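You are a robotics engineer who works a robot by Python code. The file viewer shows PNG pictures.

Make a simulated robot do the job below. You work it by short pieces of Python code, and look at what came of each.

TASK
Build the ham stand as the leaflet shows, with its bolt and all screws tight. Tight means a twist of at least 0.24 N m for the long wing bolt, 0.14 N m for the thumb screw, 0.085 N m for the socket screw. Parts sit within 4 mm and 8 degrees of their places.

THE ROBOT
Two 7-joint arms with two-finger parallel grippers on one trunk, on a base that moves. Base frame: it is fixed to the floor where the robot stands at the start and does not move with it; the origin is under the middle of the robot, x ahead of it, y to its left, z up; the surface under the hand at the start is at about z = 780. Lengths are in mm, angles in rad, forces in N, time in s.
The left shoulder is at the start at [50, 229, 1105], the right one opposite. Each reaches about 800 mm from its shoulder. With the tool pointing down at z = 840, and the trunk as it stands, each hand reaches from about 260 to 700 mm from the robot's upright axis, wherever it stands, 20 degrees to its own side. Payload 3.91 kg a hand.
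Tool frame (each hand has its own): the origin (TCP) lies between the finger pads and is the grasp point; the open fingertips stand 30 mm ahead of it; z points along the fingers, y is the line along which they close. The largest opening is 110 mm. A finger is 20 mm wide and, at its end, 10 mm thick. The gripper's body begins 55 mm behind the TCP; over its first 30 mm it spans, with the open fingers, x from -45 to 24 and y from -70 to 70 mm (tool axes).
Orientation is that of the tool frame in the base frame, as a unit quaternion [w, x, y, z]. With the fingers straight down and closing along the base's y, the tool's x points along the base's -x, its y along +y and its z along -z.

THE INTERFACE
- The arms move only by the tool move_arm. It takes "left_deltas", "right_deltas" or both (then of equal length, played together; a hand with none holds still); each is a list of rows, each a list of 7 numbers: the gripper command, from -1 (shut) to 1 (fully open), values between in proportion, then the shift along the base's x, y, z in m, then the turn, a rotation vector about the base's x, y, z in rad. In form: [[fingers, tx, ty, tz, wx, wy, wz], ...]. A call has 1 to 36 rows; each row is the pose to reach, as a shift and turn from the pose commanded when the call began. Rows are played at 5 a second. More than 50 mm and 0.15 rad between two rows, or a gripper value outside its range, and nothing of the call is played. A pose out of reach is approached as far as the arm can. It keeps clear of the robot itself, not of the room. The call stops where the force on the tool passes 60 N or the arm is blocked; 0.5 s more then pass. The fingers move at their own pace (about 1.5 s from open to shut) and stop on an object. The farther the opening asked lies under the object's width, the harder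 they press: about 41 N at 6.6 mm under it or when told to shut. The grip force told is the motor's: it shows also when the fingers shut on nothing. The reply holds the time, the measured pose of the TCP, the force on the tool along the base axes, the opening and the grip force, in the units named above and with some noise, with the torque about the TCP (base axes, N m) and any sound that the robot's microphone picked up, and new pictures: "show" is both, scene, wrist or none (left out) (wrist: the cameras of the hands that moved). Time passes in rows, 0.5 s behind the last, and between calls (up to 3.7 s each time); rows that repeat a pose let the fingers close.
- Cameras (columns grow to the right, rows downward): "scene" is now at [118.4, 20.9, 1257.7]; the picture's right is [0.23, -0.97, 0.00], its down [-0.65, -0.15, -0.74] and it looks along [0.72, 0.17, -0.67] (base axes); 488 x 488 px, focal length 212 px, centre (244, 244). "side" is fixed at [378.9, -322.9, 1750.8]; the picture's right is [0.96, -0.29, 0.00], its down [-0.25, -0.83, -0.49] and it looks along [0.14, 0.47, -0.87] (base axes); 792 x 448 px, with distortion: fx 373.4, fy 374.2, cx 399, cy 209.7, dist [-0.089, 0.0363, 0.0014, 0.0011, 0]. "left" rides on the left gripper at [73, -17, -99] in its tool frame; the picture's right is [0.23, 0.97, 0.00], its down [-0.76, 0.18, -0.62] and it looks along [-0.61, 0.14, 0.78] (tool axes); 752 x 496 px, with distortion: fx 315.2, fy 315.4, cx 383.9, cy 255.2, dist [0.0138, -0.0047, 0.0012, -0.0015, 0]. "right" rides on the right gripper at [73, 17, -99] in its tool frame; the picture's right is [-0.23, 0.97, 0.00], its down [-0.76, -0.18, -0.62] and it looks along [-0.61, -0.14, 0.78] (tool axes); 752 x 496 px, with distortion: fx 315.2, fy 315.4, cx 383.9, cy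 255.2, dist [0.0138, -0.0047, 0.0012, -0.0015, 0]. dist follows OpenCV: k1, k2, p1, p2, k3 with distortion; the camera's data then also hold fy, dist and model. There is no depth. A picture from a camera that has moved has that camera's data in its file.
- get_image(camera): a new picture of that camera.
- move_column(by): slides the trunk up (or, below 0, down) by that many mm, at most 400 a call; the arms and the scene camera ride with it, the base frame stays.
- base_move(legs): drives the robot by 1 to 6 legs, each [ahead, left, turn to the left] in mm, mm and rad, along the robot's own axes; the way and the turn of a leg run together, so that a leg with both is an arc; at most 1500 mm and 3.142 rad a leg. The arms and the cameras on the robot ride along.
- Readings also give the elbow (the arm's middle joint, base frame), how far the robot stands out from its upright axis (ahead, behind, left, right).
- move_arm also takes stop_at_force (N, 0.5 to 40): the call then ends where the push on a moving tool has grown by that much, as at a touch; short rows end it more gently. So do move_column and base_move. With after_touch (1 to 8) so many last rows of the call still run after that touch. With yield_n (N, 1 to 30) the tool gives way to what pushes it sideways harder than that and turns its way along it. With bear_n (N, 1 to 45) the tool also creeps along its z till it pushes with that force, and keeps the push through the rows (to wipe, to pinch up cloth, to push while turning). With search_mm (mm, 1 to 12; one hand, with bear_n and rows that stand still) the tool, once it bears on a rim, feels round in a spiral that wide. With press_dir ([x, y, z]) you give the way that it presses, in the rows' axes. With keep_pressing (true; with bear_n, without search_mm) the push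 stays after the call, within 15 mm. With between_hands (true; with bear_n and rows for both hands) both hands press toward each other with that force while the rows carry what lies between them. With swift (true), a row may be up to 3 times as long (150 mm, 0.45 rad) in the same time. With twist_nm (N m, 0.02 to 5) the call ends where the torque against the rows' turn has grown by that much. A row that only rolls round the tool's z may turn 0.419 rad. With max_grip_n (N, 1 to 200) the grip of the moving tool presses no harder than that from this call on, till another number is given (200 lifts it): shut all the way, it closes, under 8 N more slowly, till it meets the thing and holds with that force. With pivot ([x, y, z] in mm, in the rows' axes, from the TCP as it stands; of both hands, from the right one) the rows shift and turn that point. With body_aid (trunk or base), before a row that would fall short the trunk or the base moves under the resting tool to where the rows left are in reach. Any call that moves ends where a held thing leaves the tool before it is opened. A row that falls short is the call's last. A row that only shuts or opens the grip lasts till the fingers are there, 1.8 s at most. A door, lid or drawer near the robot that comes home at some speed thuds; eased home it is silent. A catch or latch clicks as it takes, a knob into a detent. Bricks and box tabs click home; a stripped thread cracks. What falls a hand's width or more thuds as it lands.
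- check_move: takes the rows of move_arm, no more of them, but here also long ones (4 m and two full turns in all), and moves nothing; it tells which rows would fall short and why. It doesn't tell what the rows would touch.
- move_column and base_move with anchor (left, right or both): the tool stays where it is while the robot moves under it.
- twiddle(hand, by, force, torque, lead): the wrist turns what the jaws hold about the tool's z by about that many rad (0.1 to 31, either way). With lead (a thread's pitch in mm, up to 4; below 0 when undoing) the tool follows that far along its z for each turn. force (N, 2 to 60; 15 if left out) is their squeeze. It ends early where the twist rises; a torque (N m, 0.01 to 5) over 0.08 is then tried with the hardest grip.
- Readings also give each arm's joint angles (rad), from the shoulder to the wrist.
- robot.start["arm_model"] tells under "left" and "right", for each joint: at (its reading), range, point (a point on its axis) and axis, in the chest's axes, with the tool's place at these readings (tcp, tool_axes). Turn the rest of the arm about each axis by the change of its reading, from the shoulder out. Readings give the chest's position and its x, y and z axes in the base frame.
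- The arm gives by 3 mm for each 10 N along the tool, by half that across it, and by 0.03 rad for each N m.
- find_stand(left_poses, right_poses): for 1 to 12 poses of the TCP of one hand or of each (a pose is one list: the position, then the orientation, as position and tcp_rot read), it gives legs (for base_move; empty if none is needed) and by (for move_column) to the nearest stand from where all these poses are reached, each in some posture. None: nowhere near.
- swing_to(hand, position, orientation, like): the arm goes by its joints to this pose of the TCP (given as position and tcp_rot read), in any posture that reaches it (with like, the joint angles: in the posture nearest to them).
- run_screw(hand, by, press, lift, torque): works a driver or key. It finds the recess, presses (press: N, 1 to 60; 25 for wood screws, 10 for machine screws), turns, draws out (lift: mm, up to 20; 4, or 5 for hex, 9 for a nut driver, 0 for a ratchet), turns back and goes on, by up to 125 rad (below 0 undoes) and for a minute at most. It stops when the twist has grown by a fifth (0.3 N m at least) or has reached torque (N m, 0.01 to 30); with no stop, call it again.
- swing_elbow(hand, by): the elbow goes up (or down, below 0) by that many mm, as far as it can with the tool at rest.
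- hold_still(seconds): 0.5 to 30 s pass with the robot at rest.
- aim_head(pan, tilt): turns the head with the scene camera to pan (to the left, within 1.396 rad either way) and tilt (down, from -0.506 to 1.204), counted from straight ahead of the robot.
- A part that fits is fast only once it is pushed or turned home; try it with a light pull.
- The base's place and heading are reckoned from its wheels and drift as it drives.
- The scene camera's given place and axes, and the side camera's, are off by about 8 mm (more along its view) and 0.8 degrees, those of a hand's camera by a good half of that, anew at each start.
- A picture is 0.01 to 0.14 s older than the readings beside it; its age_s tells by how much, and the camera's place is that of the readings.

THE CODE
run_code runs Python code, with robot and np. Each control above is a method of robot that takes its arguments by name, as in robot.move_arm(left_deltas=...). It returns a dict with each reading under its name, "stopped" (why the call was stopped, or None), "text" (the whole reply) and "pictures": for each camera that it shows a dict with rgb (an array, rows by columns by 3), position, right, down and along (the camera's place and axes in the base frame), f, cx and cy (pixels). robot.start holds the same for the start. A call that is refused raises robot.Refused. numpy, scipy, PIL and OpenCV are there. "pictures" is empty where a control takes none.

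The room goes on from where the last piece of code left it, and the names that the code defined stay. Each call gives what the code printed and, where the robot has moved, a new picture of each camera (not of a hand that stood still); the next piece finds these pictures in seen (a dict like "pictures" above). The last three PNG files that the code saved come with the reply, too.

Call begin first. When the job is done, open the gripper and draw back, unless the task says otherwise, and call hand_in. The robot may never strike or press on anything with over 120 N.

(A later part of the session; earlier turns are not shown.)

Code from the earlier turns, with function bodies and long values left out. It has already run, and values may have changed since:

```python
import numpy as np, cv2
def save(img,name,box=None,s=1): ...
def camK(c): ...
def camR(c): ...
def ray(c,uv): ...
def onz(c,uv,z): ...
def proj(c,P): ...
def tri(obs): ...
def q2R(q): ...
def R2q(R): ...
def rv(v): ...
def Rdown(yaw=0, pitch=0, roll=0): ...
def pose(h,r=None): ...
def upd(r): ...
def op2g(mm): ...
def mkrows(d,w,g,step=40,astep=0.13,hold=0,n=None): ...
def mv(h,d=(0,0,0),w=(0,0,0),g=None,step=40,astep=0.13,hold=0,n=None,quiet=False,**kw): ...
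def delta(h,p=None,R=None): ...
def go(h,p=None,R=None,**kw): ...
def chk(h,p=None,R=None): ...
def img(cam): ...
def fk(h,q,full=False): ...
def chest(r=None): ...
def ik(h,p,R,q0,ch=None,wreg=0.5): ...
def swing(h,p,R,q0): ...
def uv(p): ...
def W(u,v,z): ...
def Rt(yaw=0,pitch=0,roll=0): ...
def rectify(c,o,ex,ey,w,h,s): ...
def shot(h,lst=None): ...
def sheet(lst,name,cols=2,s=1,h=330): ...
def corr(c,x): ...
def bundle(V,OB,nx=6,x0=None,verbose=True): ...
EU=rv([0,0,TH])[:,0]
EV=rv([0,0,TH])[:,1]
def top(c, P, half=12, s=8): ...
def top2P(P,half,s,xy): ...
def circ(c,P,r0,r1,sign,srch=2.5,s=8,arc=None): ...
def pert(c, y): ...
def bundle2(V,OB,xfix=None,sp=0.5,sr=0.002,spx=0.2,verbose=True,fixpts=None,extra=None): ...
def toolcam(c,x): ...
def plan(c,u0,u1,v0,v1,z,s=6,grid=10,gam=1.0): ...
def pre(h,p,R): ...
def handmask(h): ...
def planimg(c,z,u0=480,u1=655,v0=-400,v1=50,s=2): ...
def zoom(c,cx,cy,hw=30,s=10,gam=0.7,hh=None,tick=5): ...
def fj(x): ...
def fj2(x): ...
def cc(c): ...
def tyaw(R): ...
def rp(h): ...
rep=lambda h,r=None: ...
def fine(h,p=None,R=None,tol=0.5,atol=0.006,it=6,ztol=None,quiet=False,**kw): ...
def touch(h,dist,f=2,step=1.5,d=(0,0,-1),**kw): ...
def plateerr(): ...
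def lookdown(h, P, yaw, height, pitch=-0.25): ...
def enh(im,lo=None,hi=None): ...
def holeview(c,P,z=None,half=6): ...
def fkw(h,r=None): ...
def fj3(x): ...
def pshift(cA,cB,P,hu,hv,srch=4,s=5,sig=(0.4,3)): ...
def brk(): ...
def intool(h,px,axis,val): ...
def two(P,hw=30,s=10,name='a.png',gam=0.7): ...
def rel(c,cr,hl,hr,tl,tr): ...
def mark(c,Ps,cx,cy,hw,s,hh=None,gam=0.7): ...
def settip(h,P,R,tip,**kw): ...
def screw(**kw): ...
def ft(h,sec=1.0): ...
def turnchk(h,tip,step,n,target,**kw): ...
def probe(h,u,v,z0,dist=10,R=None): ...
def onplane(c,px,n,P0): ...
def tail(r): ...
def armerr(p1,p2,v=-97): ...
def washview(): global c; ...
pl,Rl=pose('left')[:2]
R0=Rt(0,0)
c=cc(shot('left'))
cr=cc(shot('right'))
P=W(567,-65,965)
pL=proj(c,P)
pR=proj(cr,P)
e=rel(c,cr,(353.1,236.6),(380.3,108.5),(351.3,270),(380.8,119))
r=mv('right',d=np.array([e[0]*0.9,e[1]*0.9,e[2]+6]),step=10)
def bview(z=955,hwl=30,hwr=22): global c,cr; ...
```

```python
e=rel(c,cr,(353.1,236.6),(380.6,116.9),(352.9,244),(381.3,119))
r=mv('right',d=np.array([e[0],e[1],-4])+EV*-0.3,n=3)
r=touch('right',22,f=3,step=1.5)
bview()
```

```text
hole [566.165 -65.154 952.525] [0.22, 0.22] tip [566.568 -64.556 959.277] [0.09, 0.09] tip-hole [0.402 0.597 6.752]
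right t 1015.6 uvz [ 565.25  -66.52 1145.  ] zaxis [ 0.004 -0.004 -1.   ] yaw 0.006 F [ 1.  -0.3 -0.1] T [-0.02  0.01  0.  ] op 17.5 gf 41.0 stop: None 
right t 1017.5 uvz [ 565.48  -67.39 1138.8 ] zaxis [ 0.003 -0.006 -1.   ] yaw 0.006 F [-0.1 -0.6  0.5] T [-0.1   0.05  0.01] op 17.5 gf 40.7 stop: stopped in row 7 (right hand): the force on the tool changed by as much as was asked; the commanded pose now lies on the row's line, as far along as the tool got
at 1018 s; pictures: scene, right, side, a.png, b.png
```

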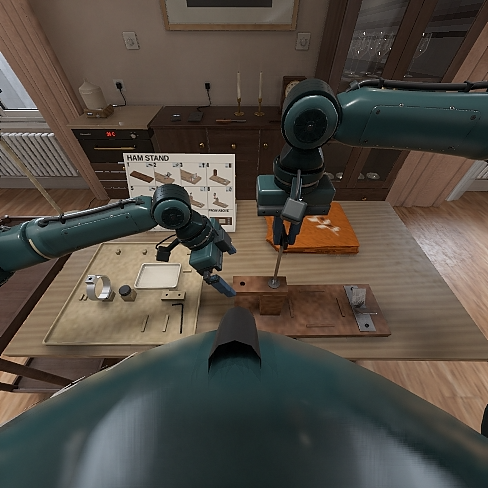

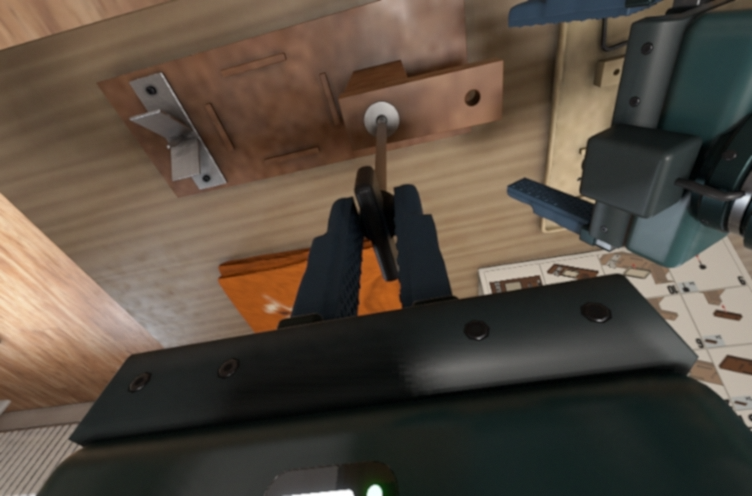

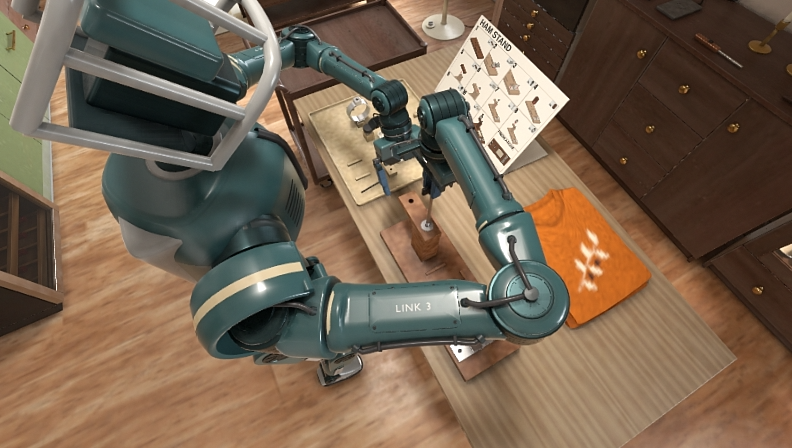

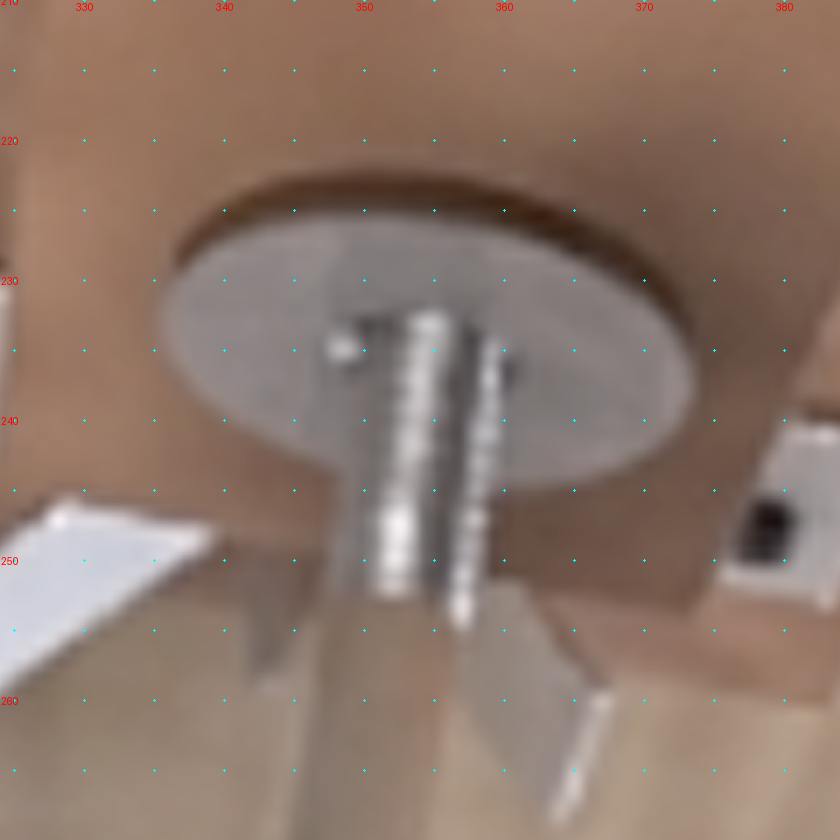

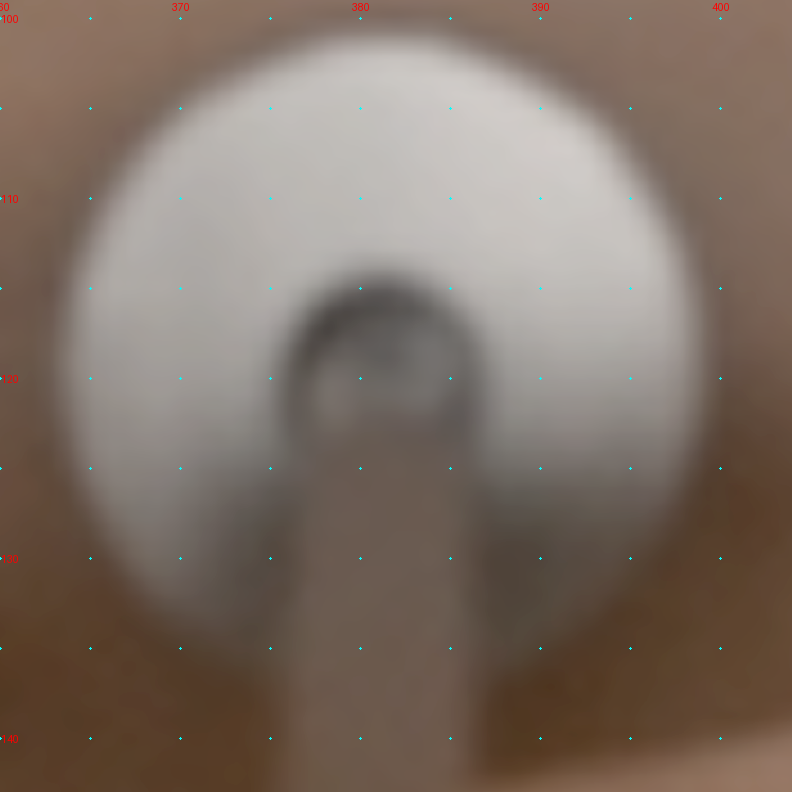

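```python
save(plan(cr,530,605,-110,45,947.5,s=7,gam=0.8),'a.png')
save(plan(c,530,605,-110,45,947.5,s=7,gam=0.8),'b.png')
print(uv(onz(cr,(381.2,119.5),949.5)),uv(onz(c,(354.5,235),949.5)))
```

```text
[567.092 -65.451 949.5  ] [566.866 -67.457 949.5  ]
at 1018 s; pictures: a.png, b.png
```

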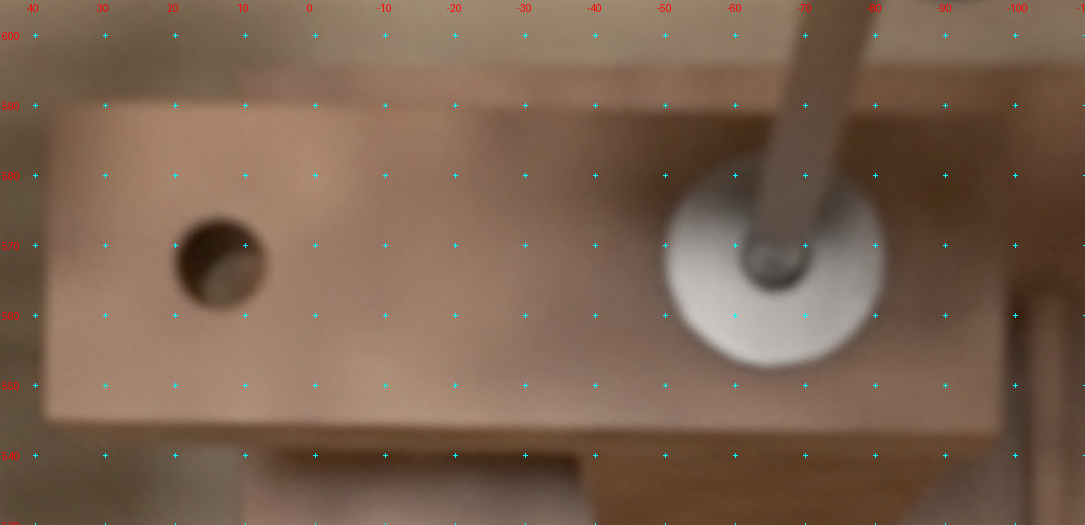

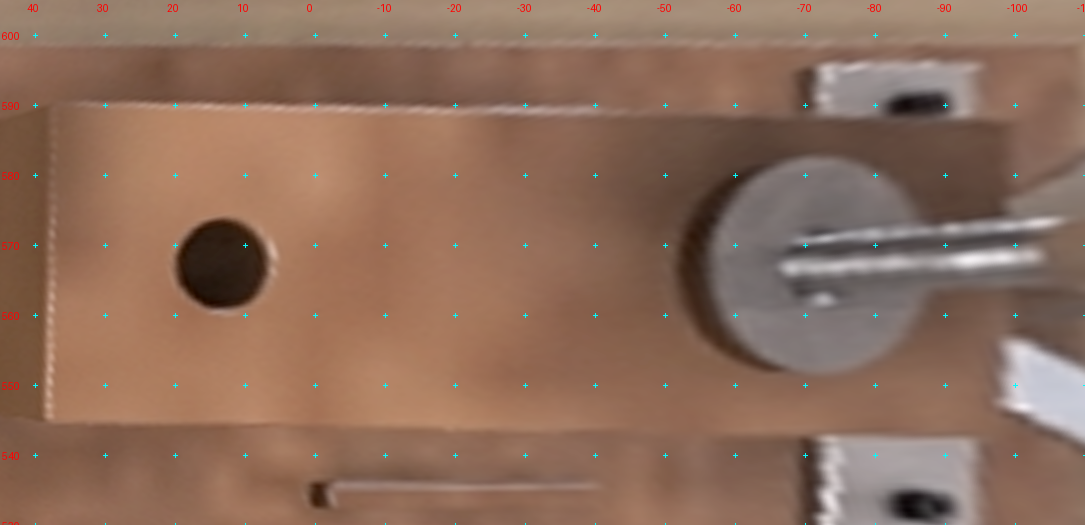

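```python
r=mv('right',d=EU*-1.3+EV*-0.4+np.array([0,0,0.3]),n=2)
r=touch('right',22,f=3,step=1.5)
bview()
```

```text
right t 1019.2 uvz [ 564.15  -65.89 1138.2 ] zaxis [ 0.005 -0.007 -1.   ] yaw 0.006 F [-0.2 -0.2 -0.2] T [-0.09  0.01  0.01] op 17.5 gf 40.9 stop: None 
right t 1022.5 uvz [ 562.48  -67.6  1116.6 ] zaxis [ 0.004 -0.002 -1.   ] yaw 0.006 F [ 0.3 -0.6 -0.1] T [ 0.05  0.02 -0.02] op 17.5 gf 40.9 stop: None
at 1024 s; pictures: scene, right, side, a.png, b.png
```

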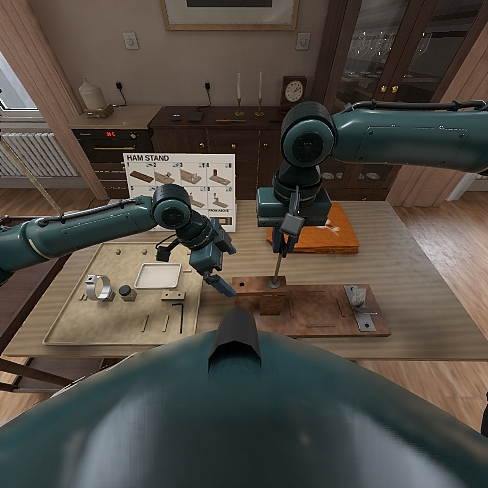

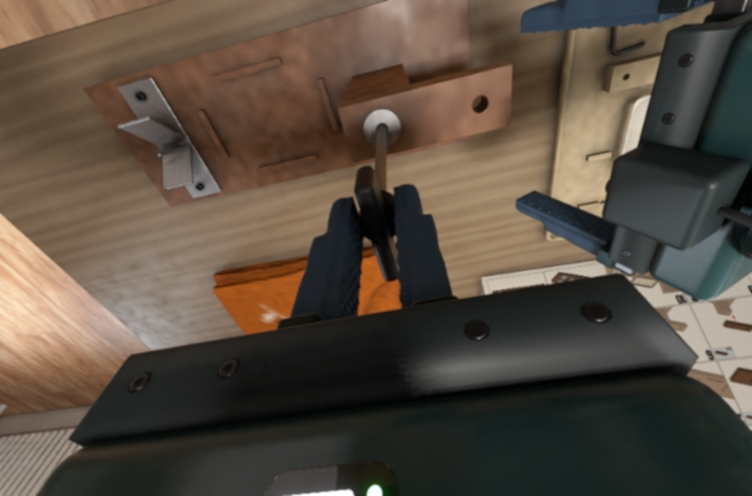

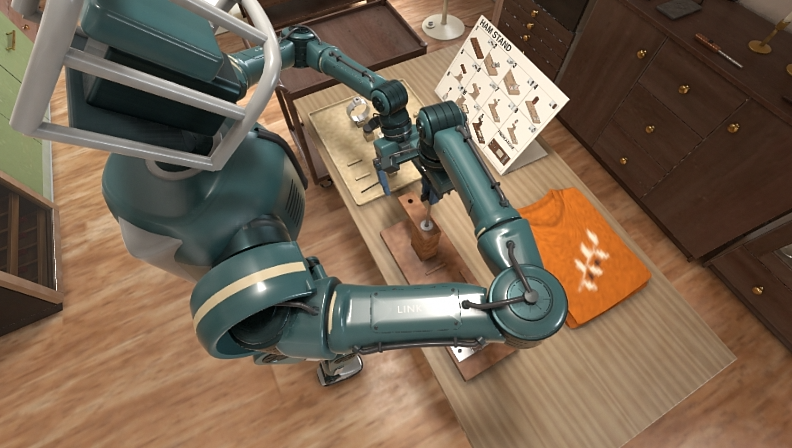

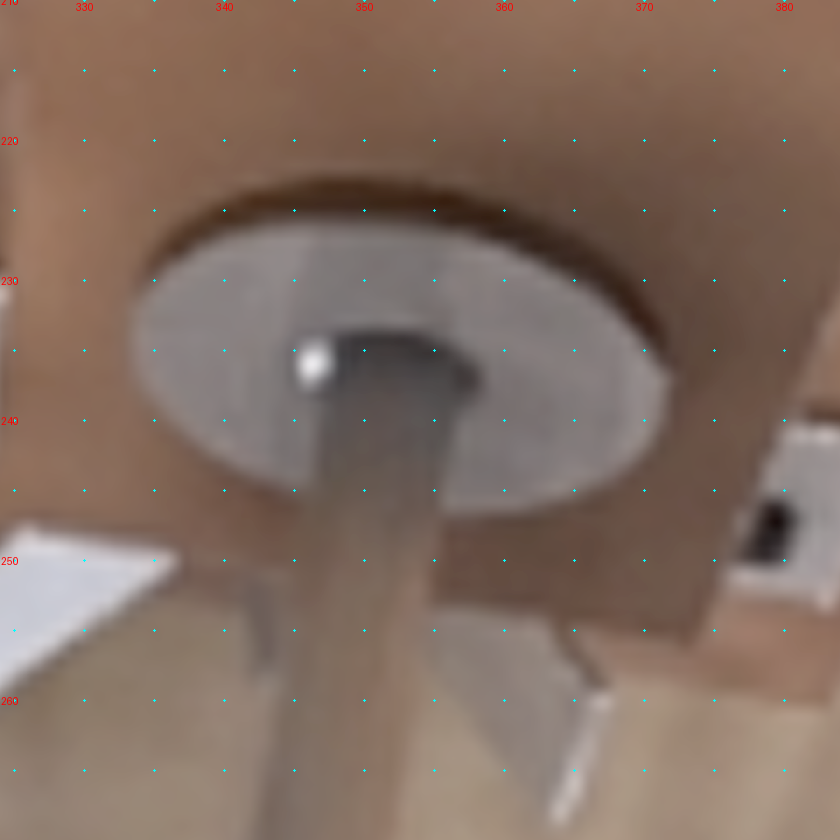

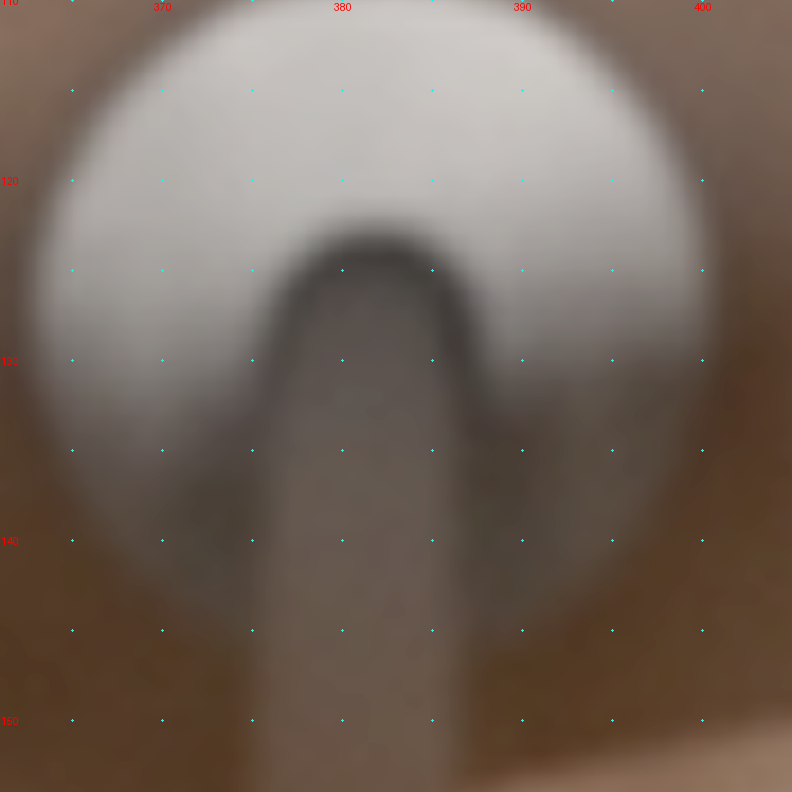

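```python
r=touch('right',30,f=4,step=2)
if not r['stopped']:
    r=touch('right',50,f=4,step=3)
bview()
```

```text
right t 1027.0 uvz [ 564.05  -66.89 1086.3 ] zaxis [ 0.004 -0.002 -1.   ] yaw 0.006 F [ 0.1  0.1 -0.6] T [ 0.01 -0.   -0.01] op 17.5 gf 40.4 stop: None 
right t 1030.9 uvz [ 563.31  -65.52 1036.9 ] zaxis [ 0.004 -0.002 -1.   ] yaw 0.006 F [-0.2  0.5 -1.1] T [-0.01 -0.02  0.  ] op 17.5 gf 40.3 stop: None
at 1032 s; pictures: scene, right, side, a.png, b.png
```

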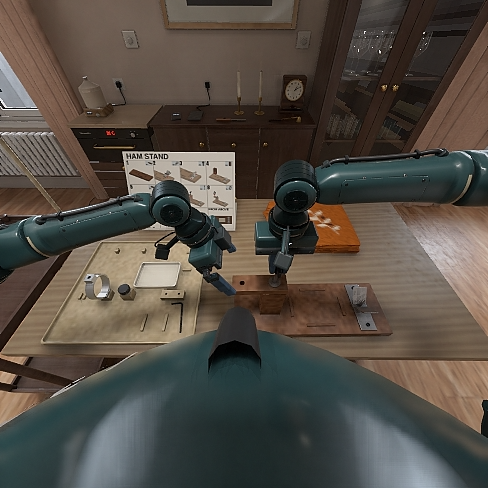

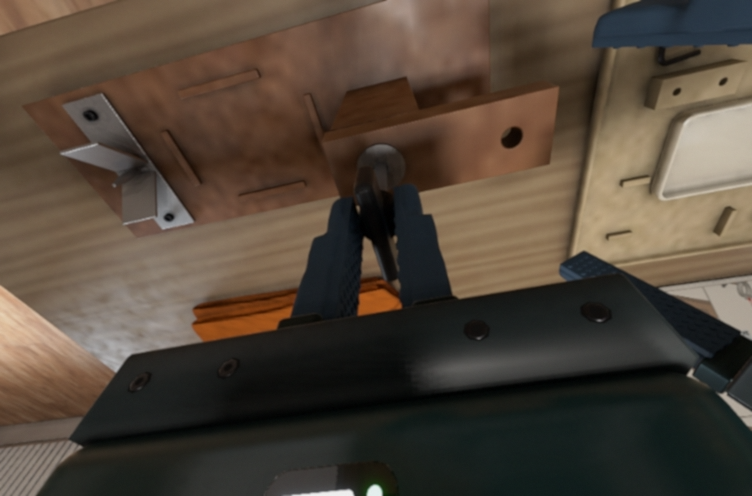

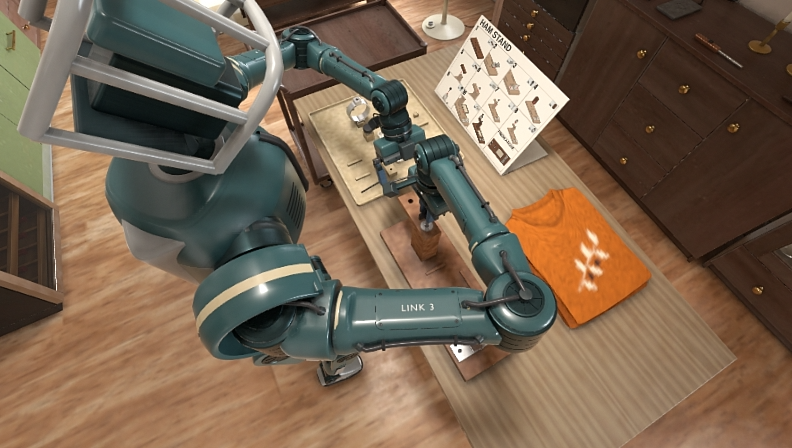

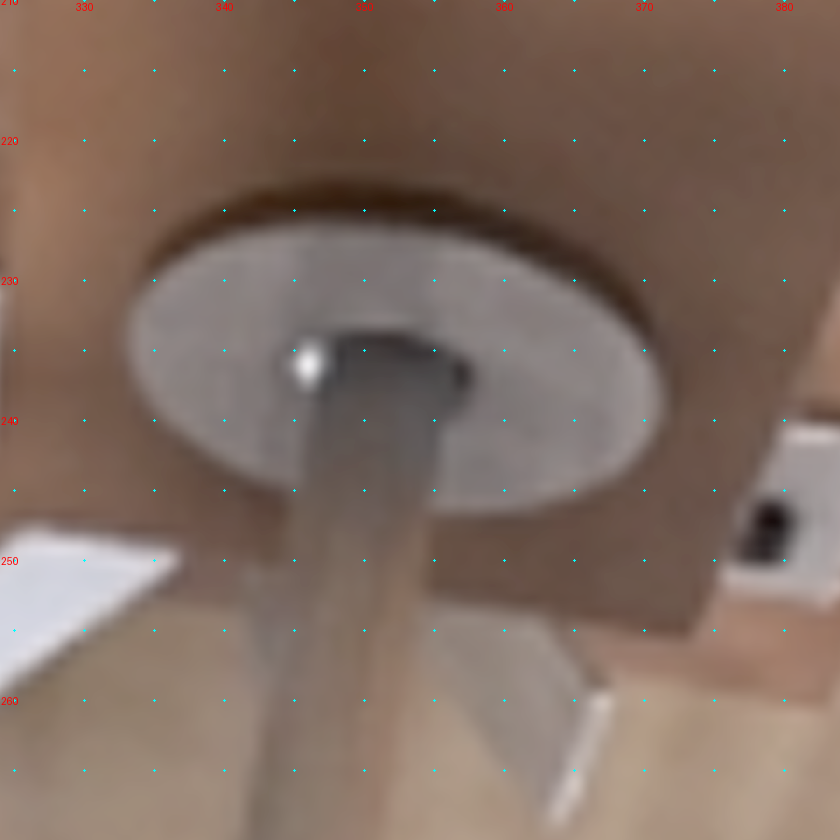

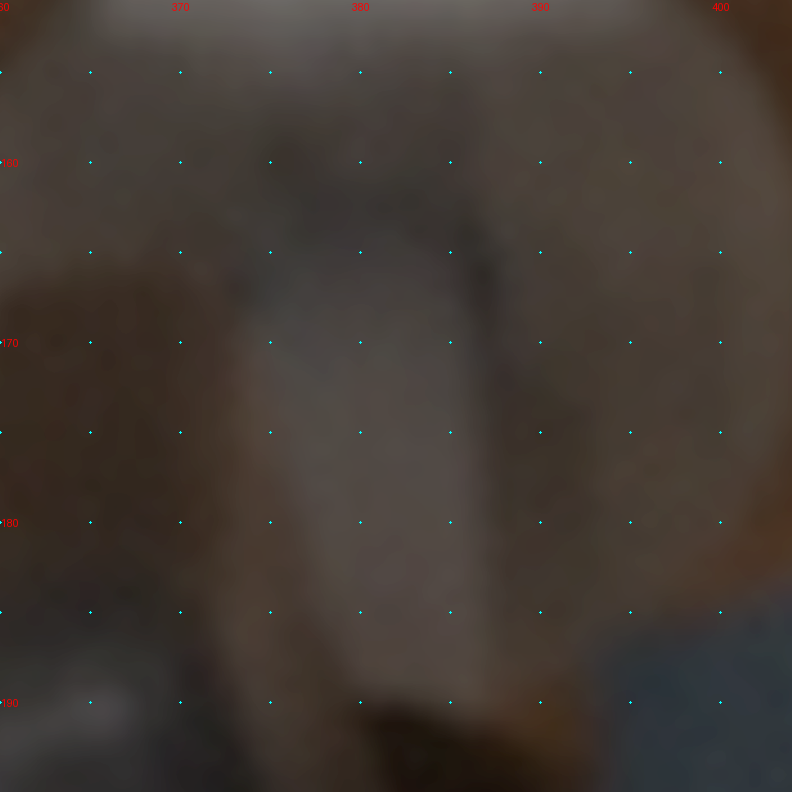

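```python
r=go('left',W(578,135,985),Rt(-np.pi/2,0.65),step=25,astep=0.1)
r=mv('right',d=EU*0.8,n=1,quiet=True)
r=touch('right',55,f=4,step=2)
c=cc(shot('left'))
pL=proj(c,W(567,-66,960))
save(zoom(c,round(pL[0]),round(pL[1]),hw=50,s=9,gam=0.7),'a.png')
```

```text
left t 1033.2 uvz [577.33 134.48 984.7 ] zaxis [ 0.001 -0.603 -0.797] yaw -1.566 F [0.4 0.4 0.8] T [-0.01  0.01  0.  ] op 110.1 gf 0.2 stop: None 
right t 1038.7 uvz [563.63 -65.48 991.9 ] zaxis [ 0.004  0.002 -1.   ] yaw 0.008 F [0.6 2.5 0.5] T [ 0.08 -0.01  0.03] op 17.5 gf 41.0 stop: stopped in row 24 (right hand): the force on the tool changed by as much as was asked; the commanded pose now lies on the row's line, as far along as the tool got
at 1039 s; pictures: scene, right, left, side, a.png
```

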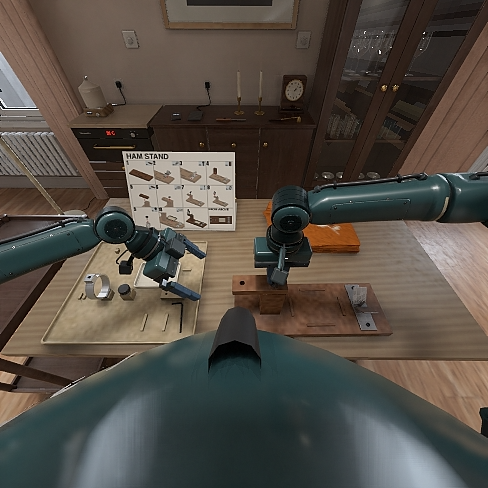

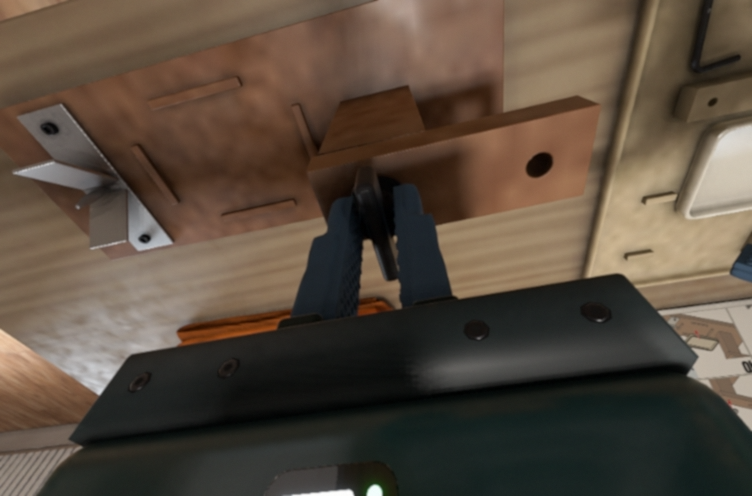

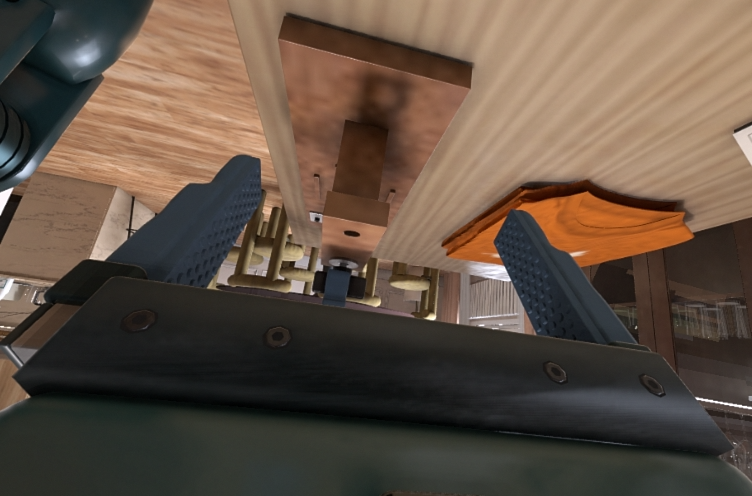

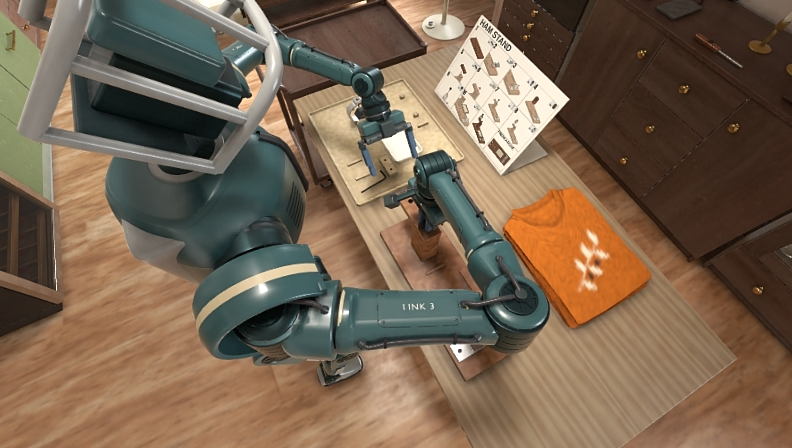

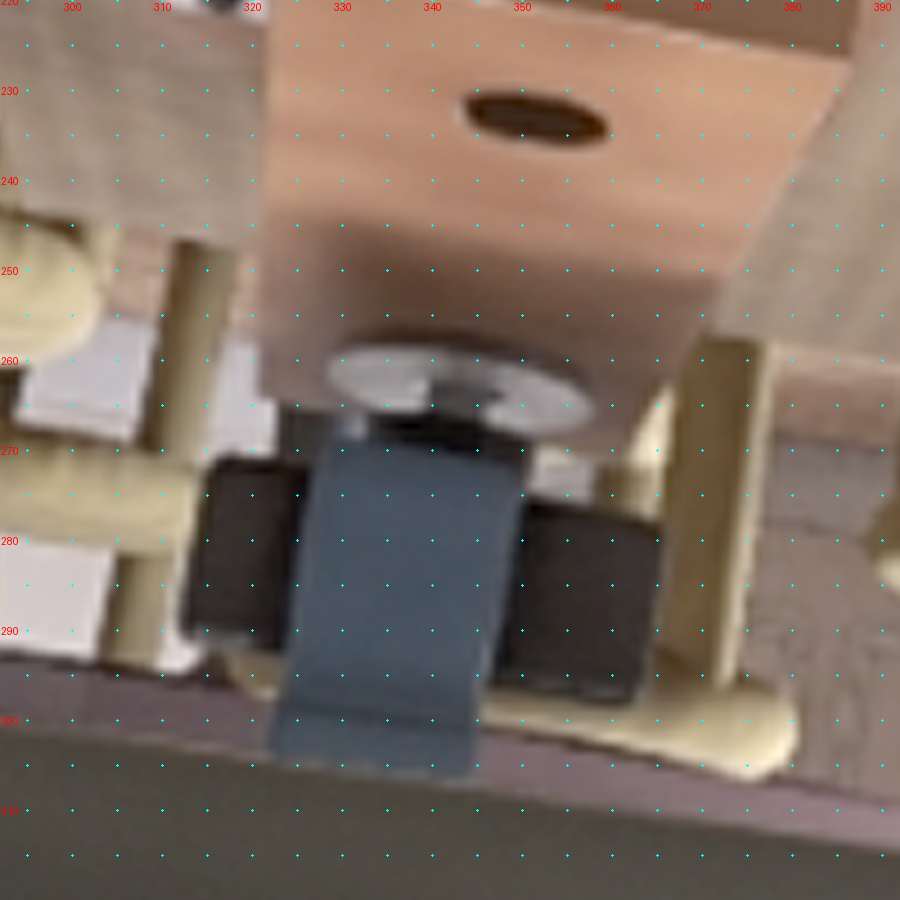

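```python
pr,Rr_=pose('right')[:2]
v0=uv(pr)[1]
for nm,px,dv in [('wing TL',(312.3,291.3),3.5),('wing TR',(362.5,298.3),3.5),('wing BL',(315.2,270.8),3.5),('wing BR',(365.5,277.8),3.5),('tip L',(326.8,268.5),18),('tip R',(350.3,271.5),18),('fing L',(322.3,297),19),('fing R',(345.6,300.5),19),('hub L',(332.8,267.5),0),('hub R',(351,270),0),('wash L',(328.3,261),0),('wash R',(358,265),0)]:
    print(nm,uv(onplane(c,px,EV,W(0,v0+dv,0))))
print(ft('right',1.0))
```

```text
wing TL [542.226 -61.98  986.352]
wing TR [591.197 -61.98  985.801]
wing BL [541.267 -61.98  966.187]
wing BR [591.168 -61.98  965.113]
tip L [552.279 -47.48  964.904]
tip R [574.482 -47.48  964.125]
fing L [552.925 -46.48  991.94 ]
fing R [574.424 -46.48  991.971]
hub L [557.433 -65.48  959.419]
hub R [575.784 -65.48  958.939]
wash L [551.91 -65.48 953.6 ]
wash R [582.002 -65.48  952.642]
(array([ 0.33 ,  2.637, -0.05 ]), array([0.072, 0.001, 0.04 ]))
at 1040 s; pictures: scene, side
```

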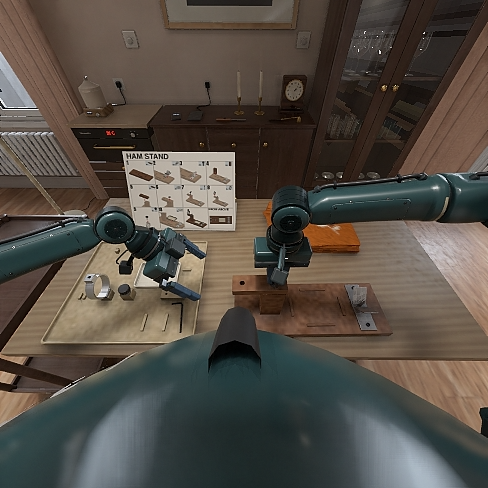

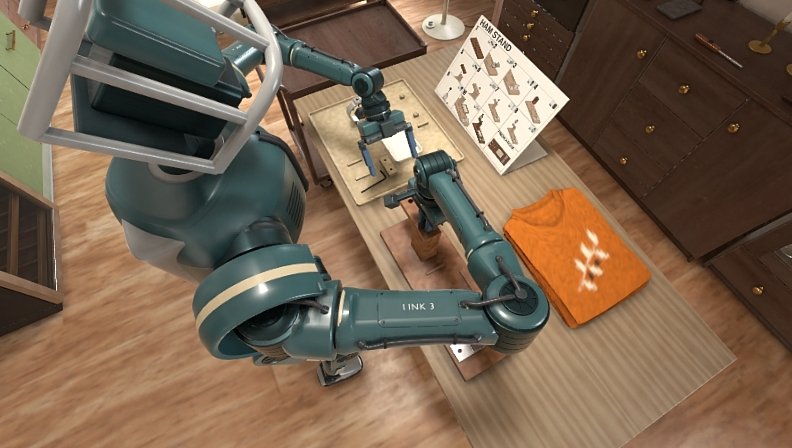

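```python
r=mv('right',g=op2g(68),hold=5)
r=fine('right',W(566.5,-65.3,992),R0,tol=0.6,it=4)
cA=cc(shot('right')); lA=cc(shot('left'))
r=go('right',W(566.5,-65.3,992),Rt(1.57,0),astep=0.14)
r=go('right',W(566.5,-65.3,992),Rt(np.pi,0),astep=0.14)
print(r['right_joint angles'])
cB=cc(shot('right')); lB=cc(shot('left'))
save(sheet([zoom(cA,382,225,hw=40,s=6,gam=0.6,hh=70),zoom(cB,382,225,hw=40,s=6,gam=0.6,hh=70)],2) if True else None,'a.png')
save(sheet([zoom(lA,340,280,hw=40,s=7,gam=0.7,hh=35),zoom(lB,340,280,hw=40,s=7,gam=0.7,hh=35)],2),'b.png')
```

```text
right t 1042.2 uvz [563.62 -67.52 992.3 ] zaxis [ 0.004  0.002 -1.   ] yaw 0.006 F [ 0.  -0.3  0. ] T [0.   0.01 0.02] op 67.3 gf 0.0 stop: None 
right t 1042.8 uvz [566.67 -65.08 993.  ] zaxis [ 0.004 -0.    -1.   ] yaw 0.000 F [-0.4  0.3  0.6] T [-0.01  0.04  0.  ] op 67.3 gf 0.1 stop: None 
right t 1046.6 uvz [567.02 -64.84 992.7 ] zaxis [ 0.004 -0.005 -1.   ] yaw 1.573 F [-0.4 -0.2  0.3] T [-0.03 -0.01  0.01] op 67.3 gf 0.0 stop: None 
right t 1049.4 uvz [566.39 -64.41 989.2 ] zaxis [ 0.004  0.002 -1.   ] yaw -3.145 F [-0.1 -0.5 -0.4] T [0.   0.   0.02] op 67.3 gf 0.0 stop: None 
[1.59, 0.501, -1.871, 1.936, 1.478, -1.293, -1.705]
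Traceback (most recent call last):
  File "code135", line 9, in <module>
    save(sheet([zoom(cA,382,225,hw=40,s=6,gam=0.6,hh=70),zoom(cB,382,225,hw=40,s=6,gam=0.6,hh=70)],2) if True else None,'a.png')
         ~~~~~^^^^^^^^^^^^^^^^^^^^^^^^^^^^^^^^^^^^^^^^^^^^^^^^^^^^^^^^^^^^^^^^^^^^^^^^^^^^^^^^^^^^^^^
  File "code11", line 5, in sheet
    ims=[cv2.resize(c['rgb'][:h],None,fx=s,fy=s,interpolation=cv2.INTER_CUBIC) for c in lst]
                    ~^^^^^^^
IndexError: only integers, slices (`:`), ellipsis (`...`), numpy.newaxis (`None`) and integer or boolean arrays are valid indices
at 1050 s; pictures: scene, right, side
```

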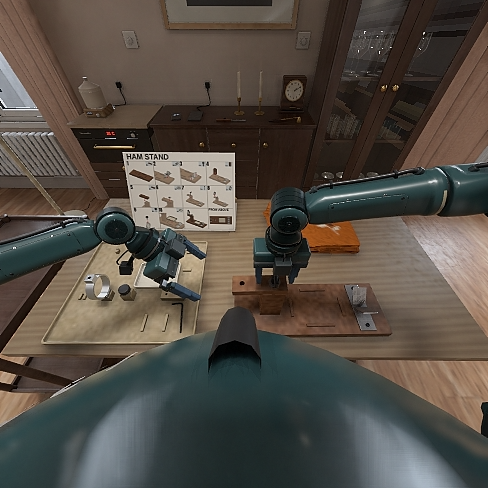

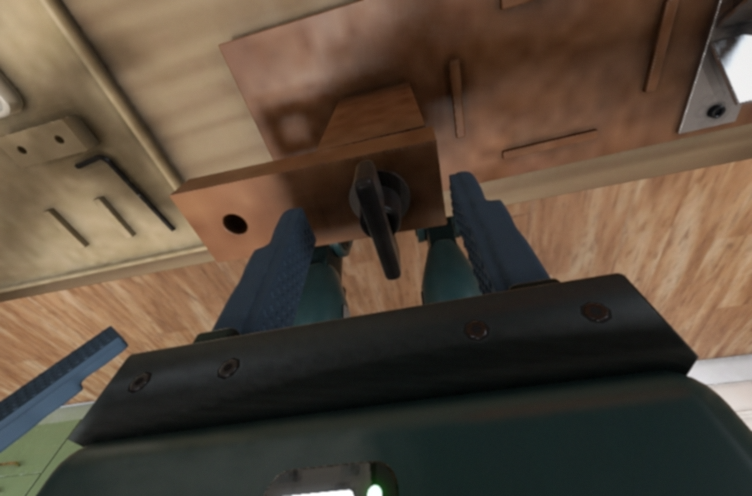

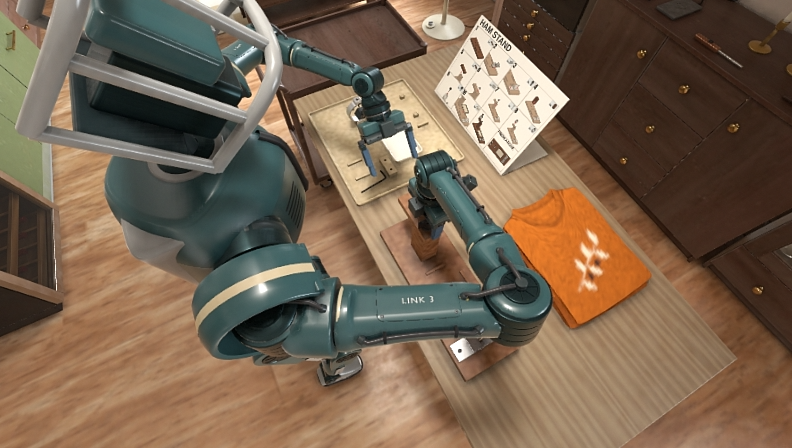

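```python
def hs(*ims):
    ims=[np.asarray(i) for i in ims]
    H=max(i.shape[0] for i in ims)
    return np.hstack([np.pad(i,((0,H-i.shape[0]),(0,6),(0,0))) for i in ims])
save(hs(zoom(cA,382,225,hw=40,s=6,gam=0.6,hh=70),zoom(cB,382,225,hw=40,s=6,gam=0.6,hh=70)),'a.png')
save(hs(zoom(lA,340,280,hw=40,s=7,gam=0.7,hh=35),zoom(lB,340,280,hw=40,s=7,gam=0.7,hh=35)),'b.png')
```

```text
at 1050 s; pictures: a.png, b.png
```

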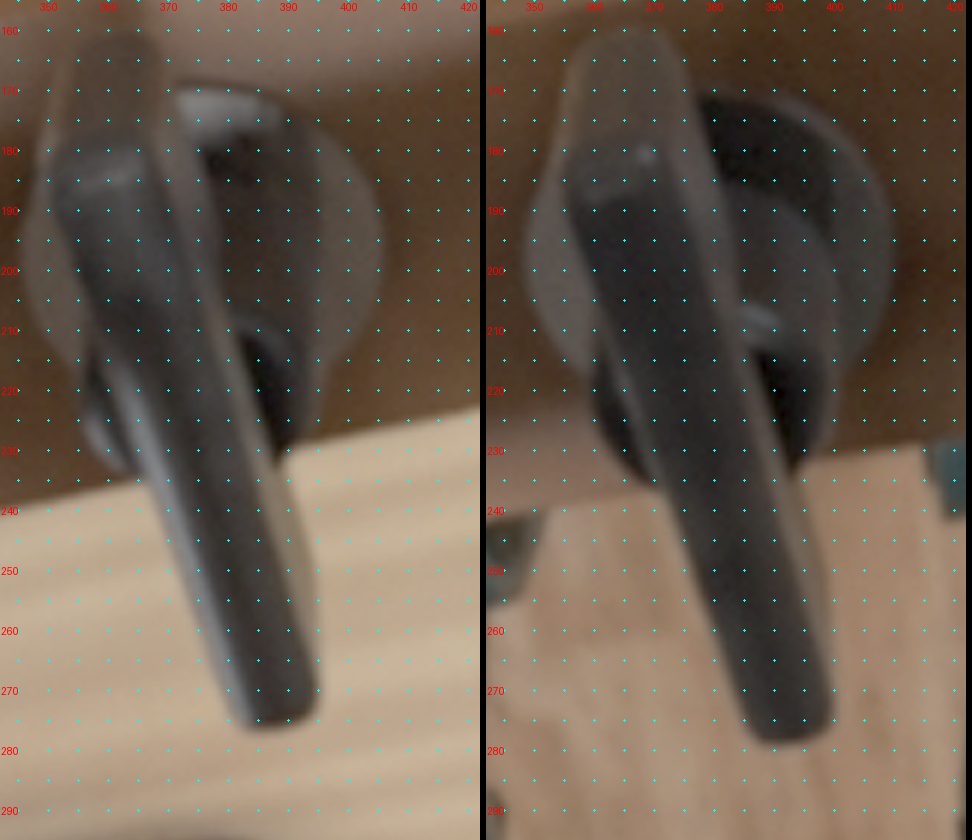

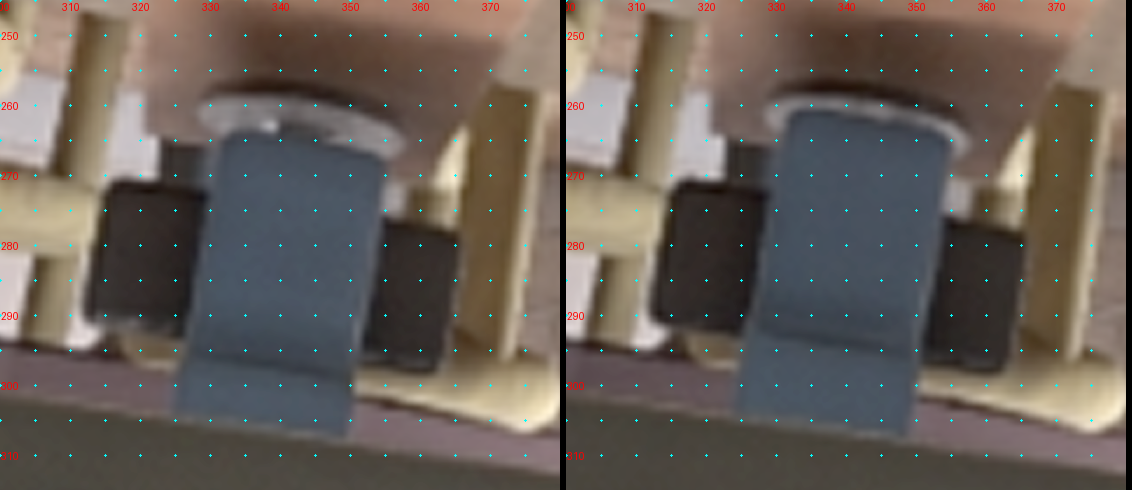

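```python
def roll(h,ang,g,per=0.32,**kw):
    n=int(np.ceil(abs(ang)/per))
    rows=[[g,0,0,0,0,0,ang*(i+1)/n] for i in range(n)]
    r=robot.move_arm(**{h+'_deltas':rows},**kw); upd(r); rp(h); return r
r=mv('right',g=-1,hold=8,max_grip_n=15)
for k in range(4):
    r=roll('right',-np.pi/4,-1,per=0.2,bear_n=3,twist_nm=0.15)
    if r['stopped']: break
l=cc(shot('left'))
save(zoom(l,340,280,hw=40,s=10,gam=0.7,hh=35),'b.png')
```

```text
right t 1055.7 uvz [566.86 -65.63 991.  ] zaxis [ 0.002 -0.002 -1.   ] yaw -3.143 F [-0.1 -5.1  0.9] T [-0.07 -0.03  0.  ] op 18.6 gf 12.4 stop: None 
right t 1057.0 uvz [567.04 -65.25 990.9 ] zaxis [ 0.003 -0.004 -1.   ] yaw 2.349 F [-1.6 -3.7  1.9] T [-0.05 -0.02  0.04] op 18.6 gf 12.1 stop: None 
right t 1058.4 uvz [567.16 -65.18 990.6 ] zaxis [ 0.008 -0.001 -1.   ] yaw 1.563 F [ 0.9 -4.1  3.6] T [-0.15  0.02  0.03] op 18.5 gf 13.1 stop: None 
right t 1059.6 uvz [567.06 -64.65 989.2 ] zaxis [ 0.005 -0.003 -1.   ] yaw 0.781 F [ 1.5 -3.   1.5] T [-0.12 -0.12  0.04] op 18.3 gf 11.9 stop: None 
right t 1060.9 uvz [567.25 -65.2  989.  ] zaxis [ 0.005 -0.007 -1.   ] yaw -0.004 F [ 3.1 -3.8  4.4] T [-0.05 -0.09  0.03] op 18.7 gf 12.8 stop: None
at 1061 s; pictures: scene, right, side, b.png
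```

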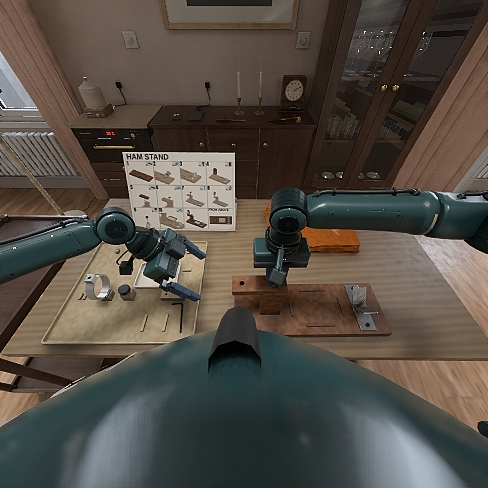

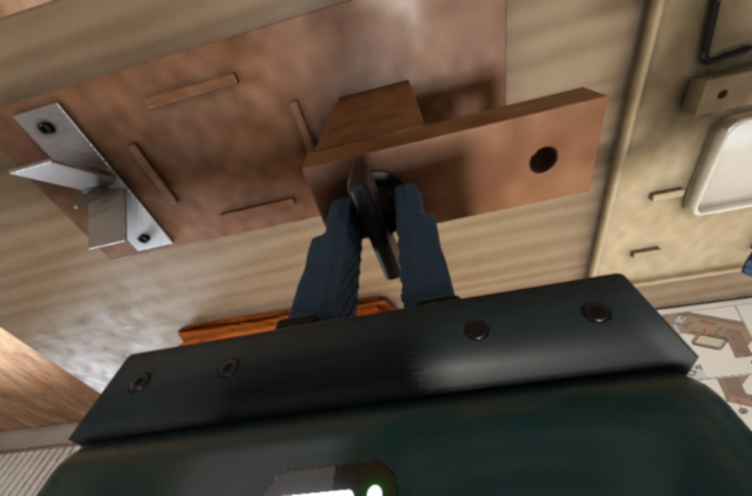

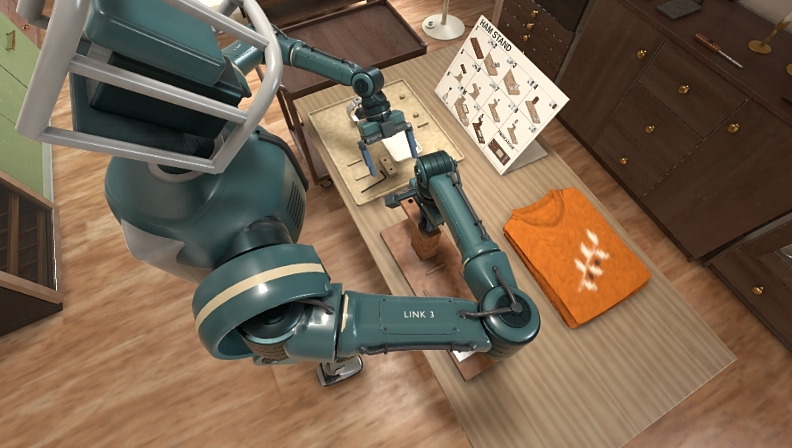

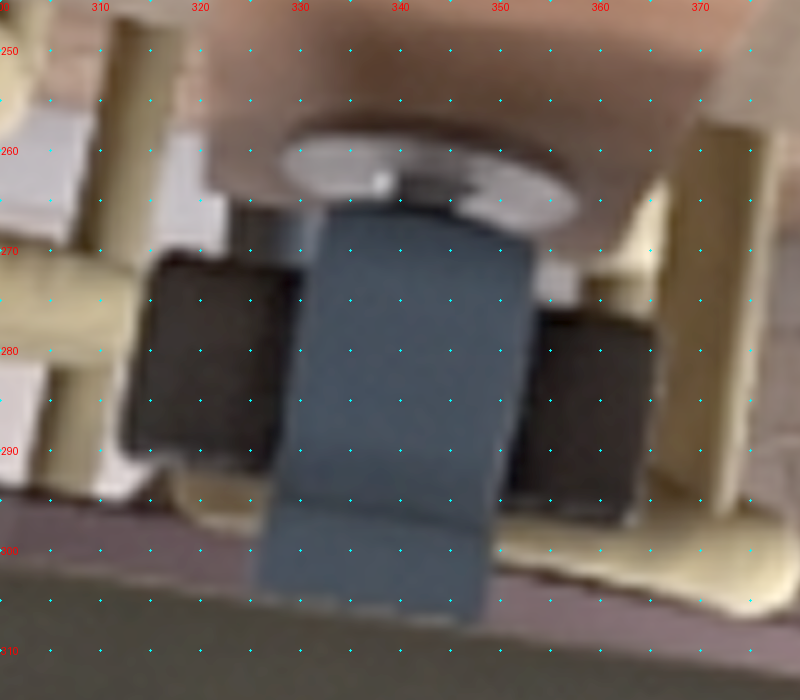

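```python
AX=np.array([566.8,-66.3]); NS=1
def stroke(z,per=0.3,tw=0.12):
    global NS
    mv('right',g=op2g(68),hold=4,quiet=True)
    p,R=pose('right')[:2]
    y0=tyaw(R)
    if y0<-1: y0+=2*np.pi
    # back by a half turn
    n=9; rows=[[op2g(68),0,0,0,0,0,np.pi*(i+1)/n] for i in range(n)]
    upd(robot.move_arm(right_deltas=rows))
    go('right',W(AX[0],AX[1],z),Rt(y0+np.pi,0),quiet=True)
    r=mv('right',g=-1,hold=7,max_grip_n=15,quiet=True)
    F0=np.array(r['right_ft_force'])
    print('grip F',F0,'op',r['right_opening'],'q7',r['right_joint angles'][6])
    r=roll('right',-(y0+np.pi),-1,per=per,bear_n=3,twist_nm=tw)
    NS+=1
    return r
for k in range(3):
    r=stroke(992.5-0.625*NS)
    if r['stopped']: break
l=cc(shot('left'))
save(zoom(l,340,280,hw=40,s=10,gam=0.7,hh=35),'b.png')
```

```text
grip F [-0.7  2.4  0.3] op 18.3 q7 -1.716
right t 1074.5 uvz [566.37 -65.53 990.7 ] zaxis [ 0.007  0.005 -1.   ] yaw -0.004 F [1.9 3.4 2. ] T [ 0.01 -0.08  0.01] op 18.3 gf 11.8 stop: None 
grip F [-0.9 -0.6  0.1] op 18.4 q7 -1.73
right t 1087.5 uvz [566.17 -67.02 990.6 ] zaxis [-0.002 -0.002 -1.   ] yaw -0.006 F [-2.6 -1.   2.6] T [-0.13  0.08  0.01] op 18.4 gf 12.3 stop: None 
grip F [-0.5  3.2 -0.2] op 18.0 q7 -1.738
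right t 1100.1 uvz [566.51 -65.86 990.2 ] zaxis [ 0.002  0.004 -1.   ] yaw -0.004 F [2.5 2.3 1.8] T [-0.   -0.05  0.07] op 18.0 gf 12.2 stop: None
at 1101 s; pictures: scene, side, b.png
```

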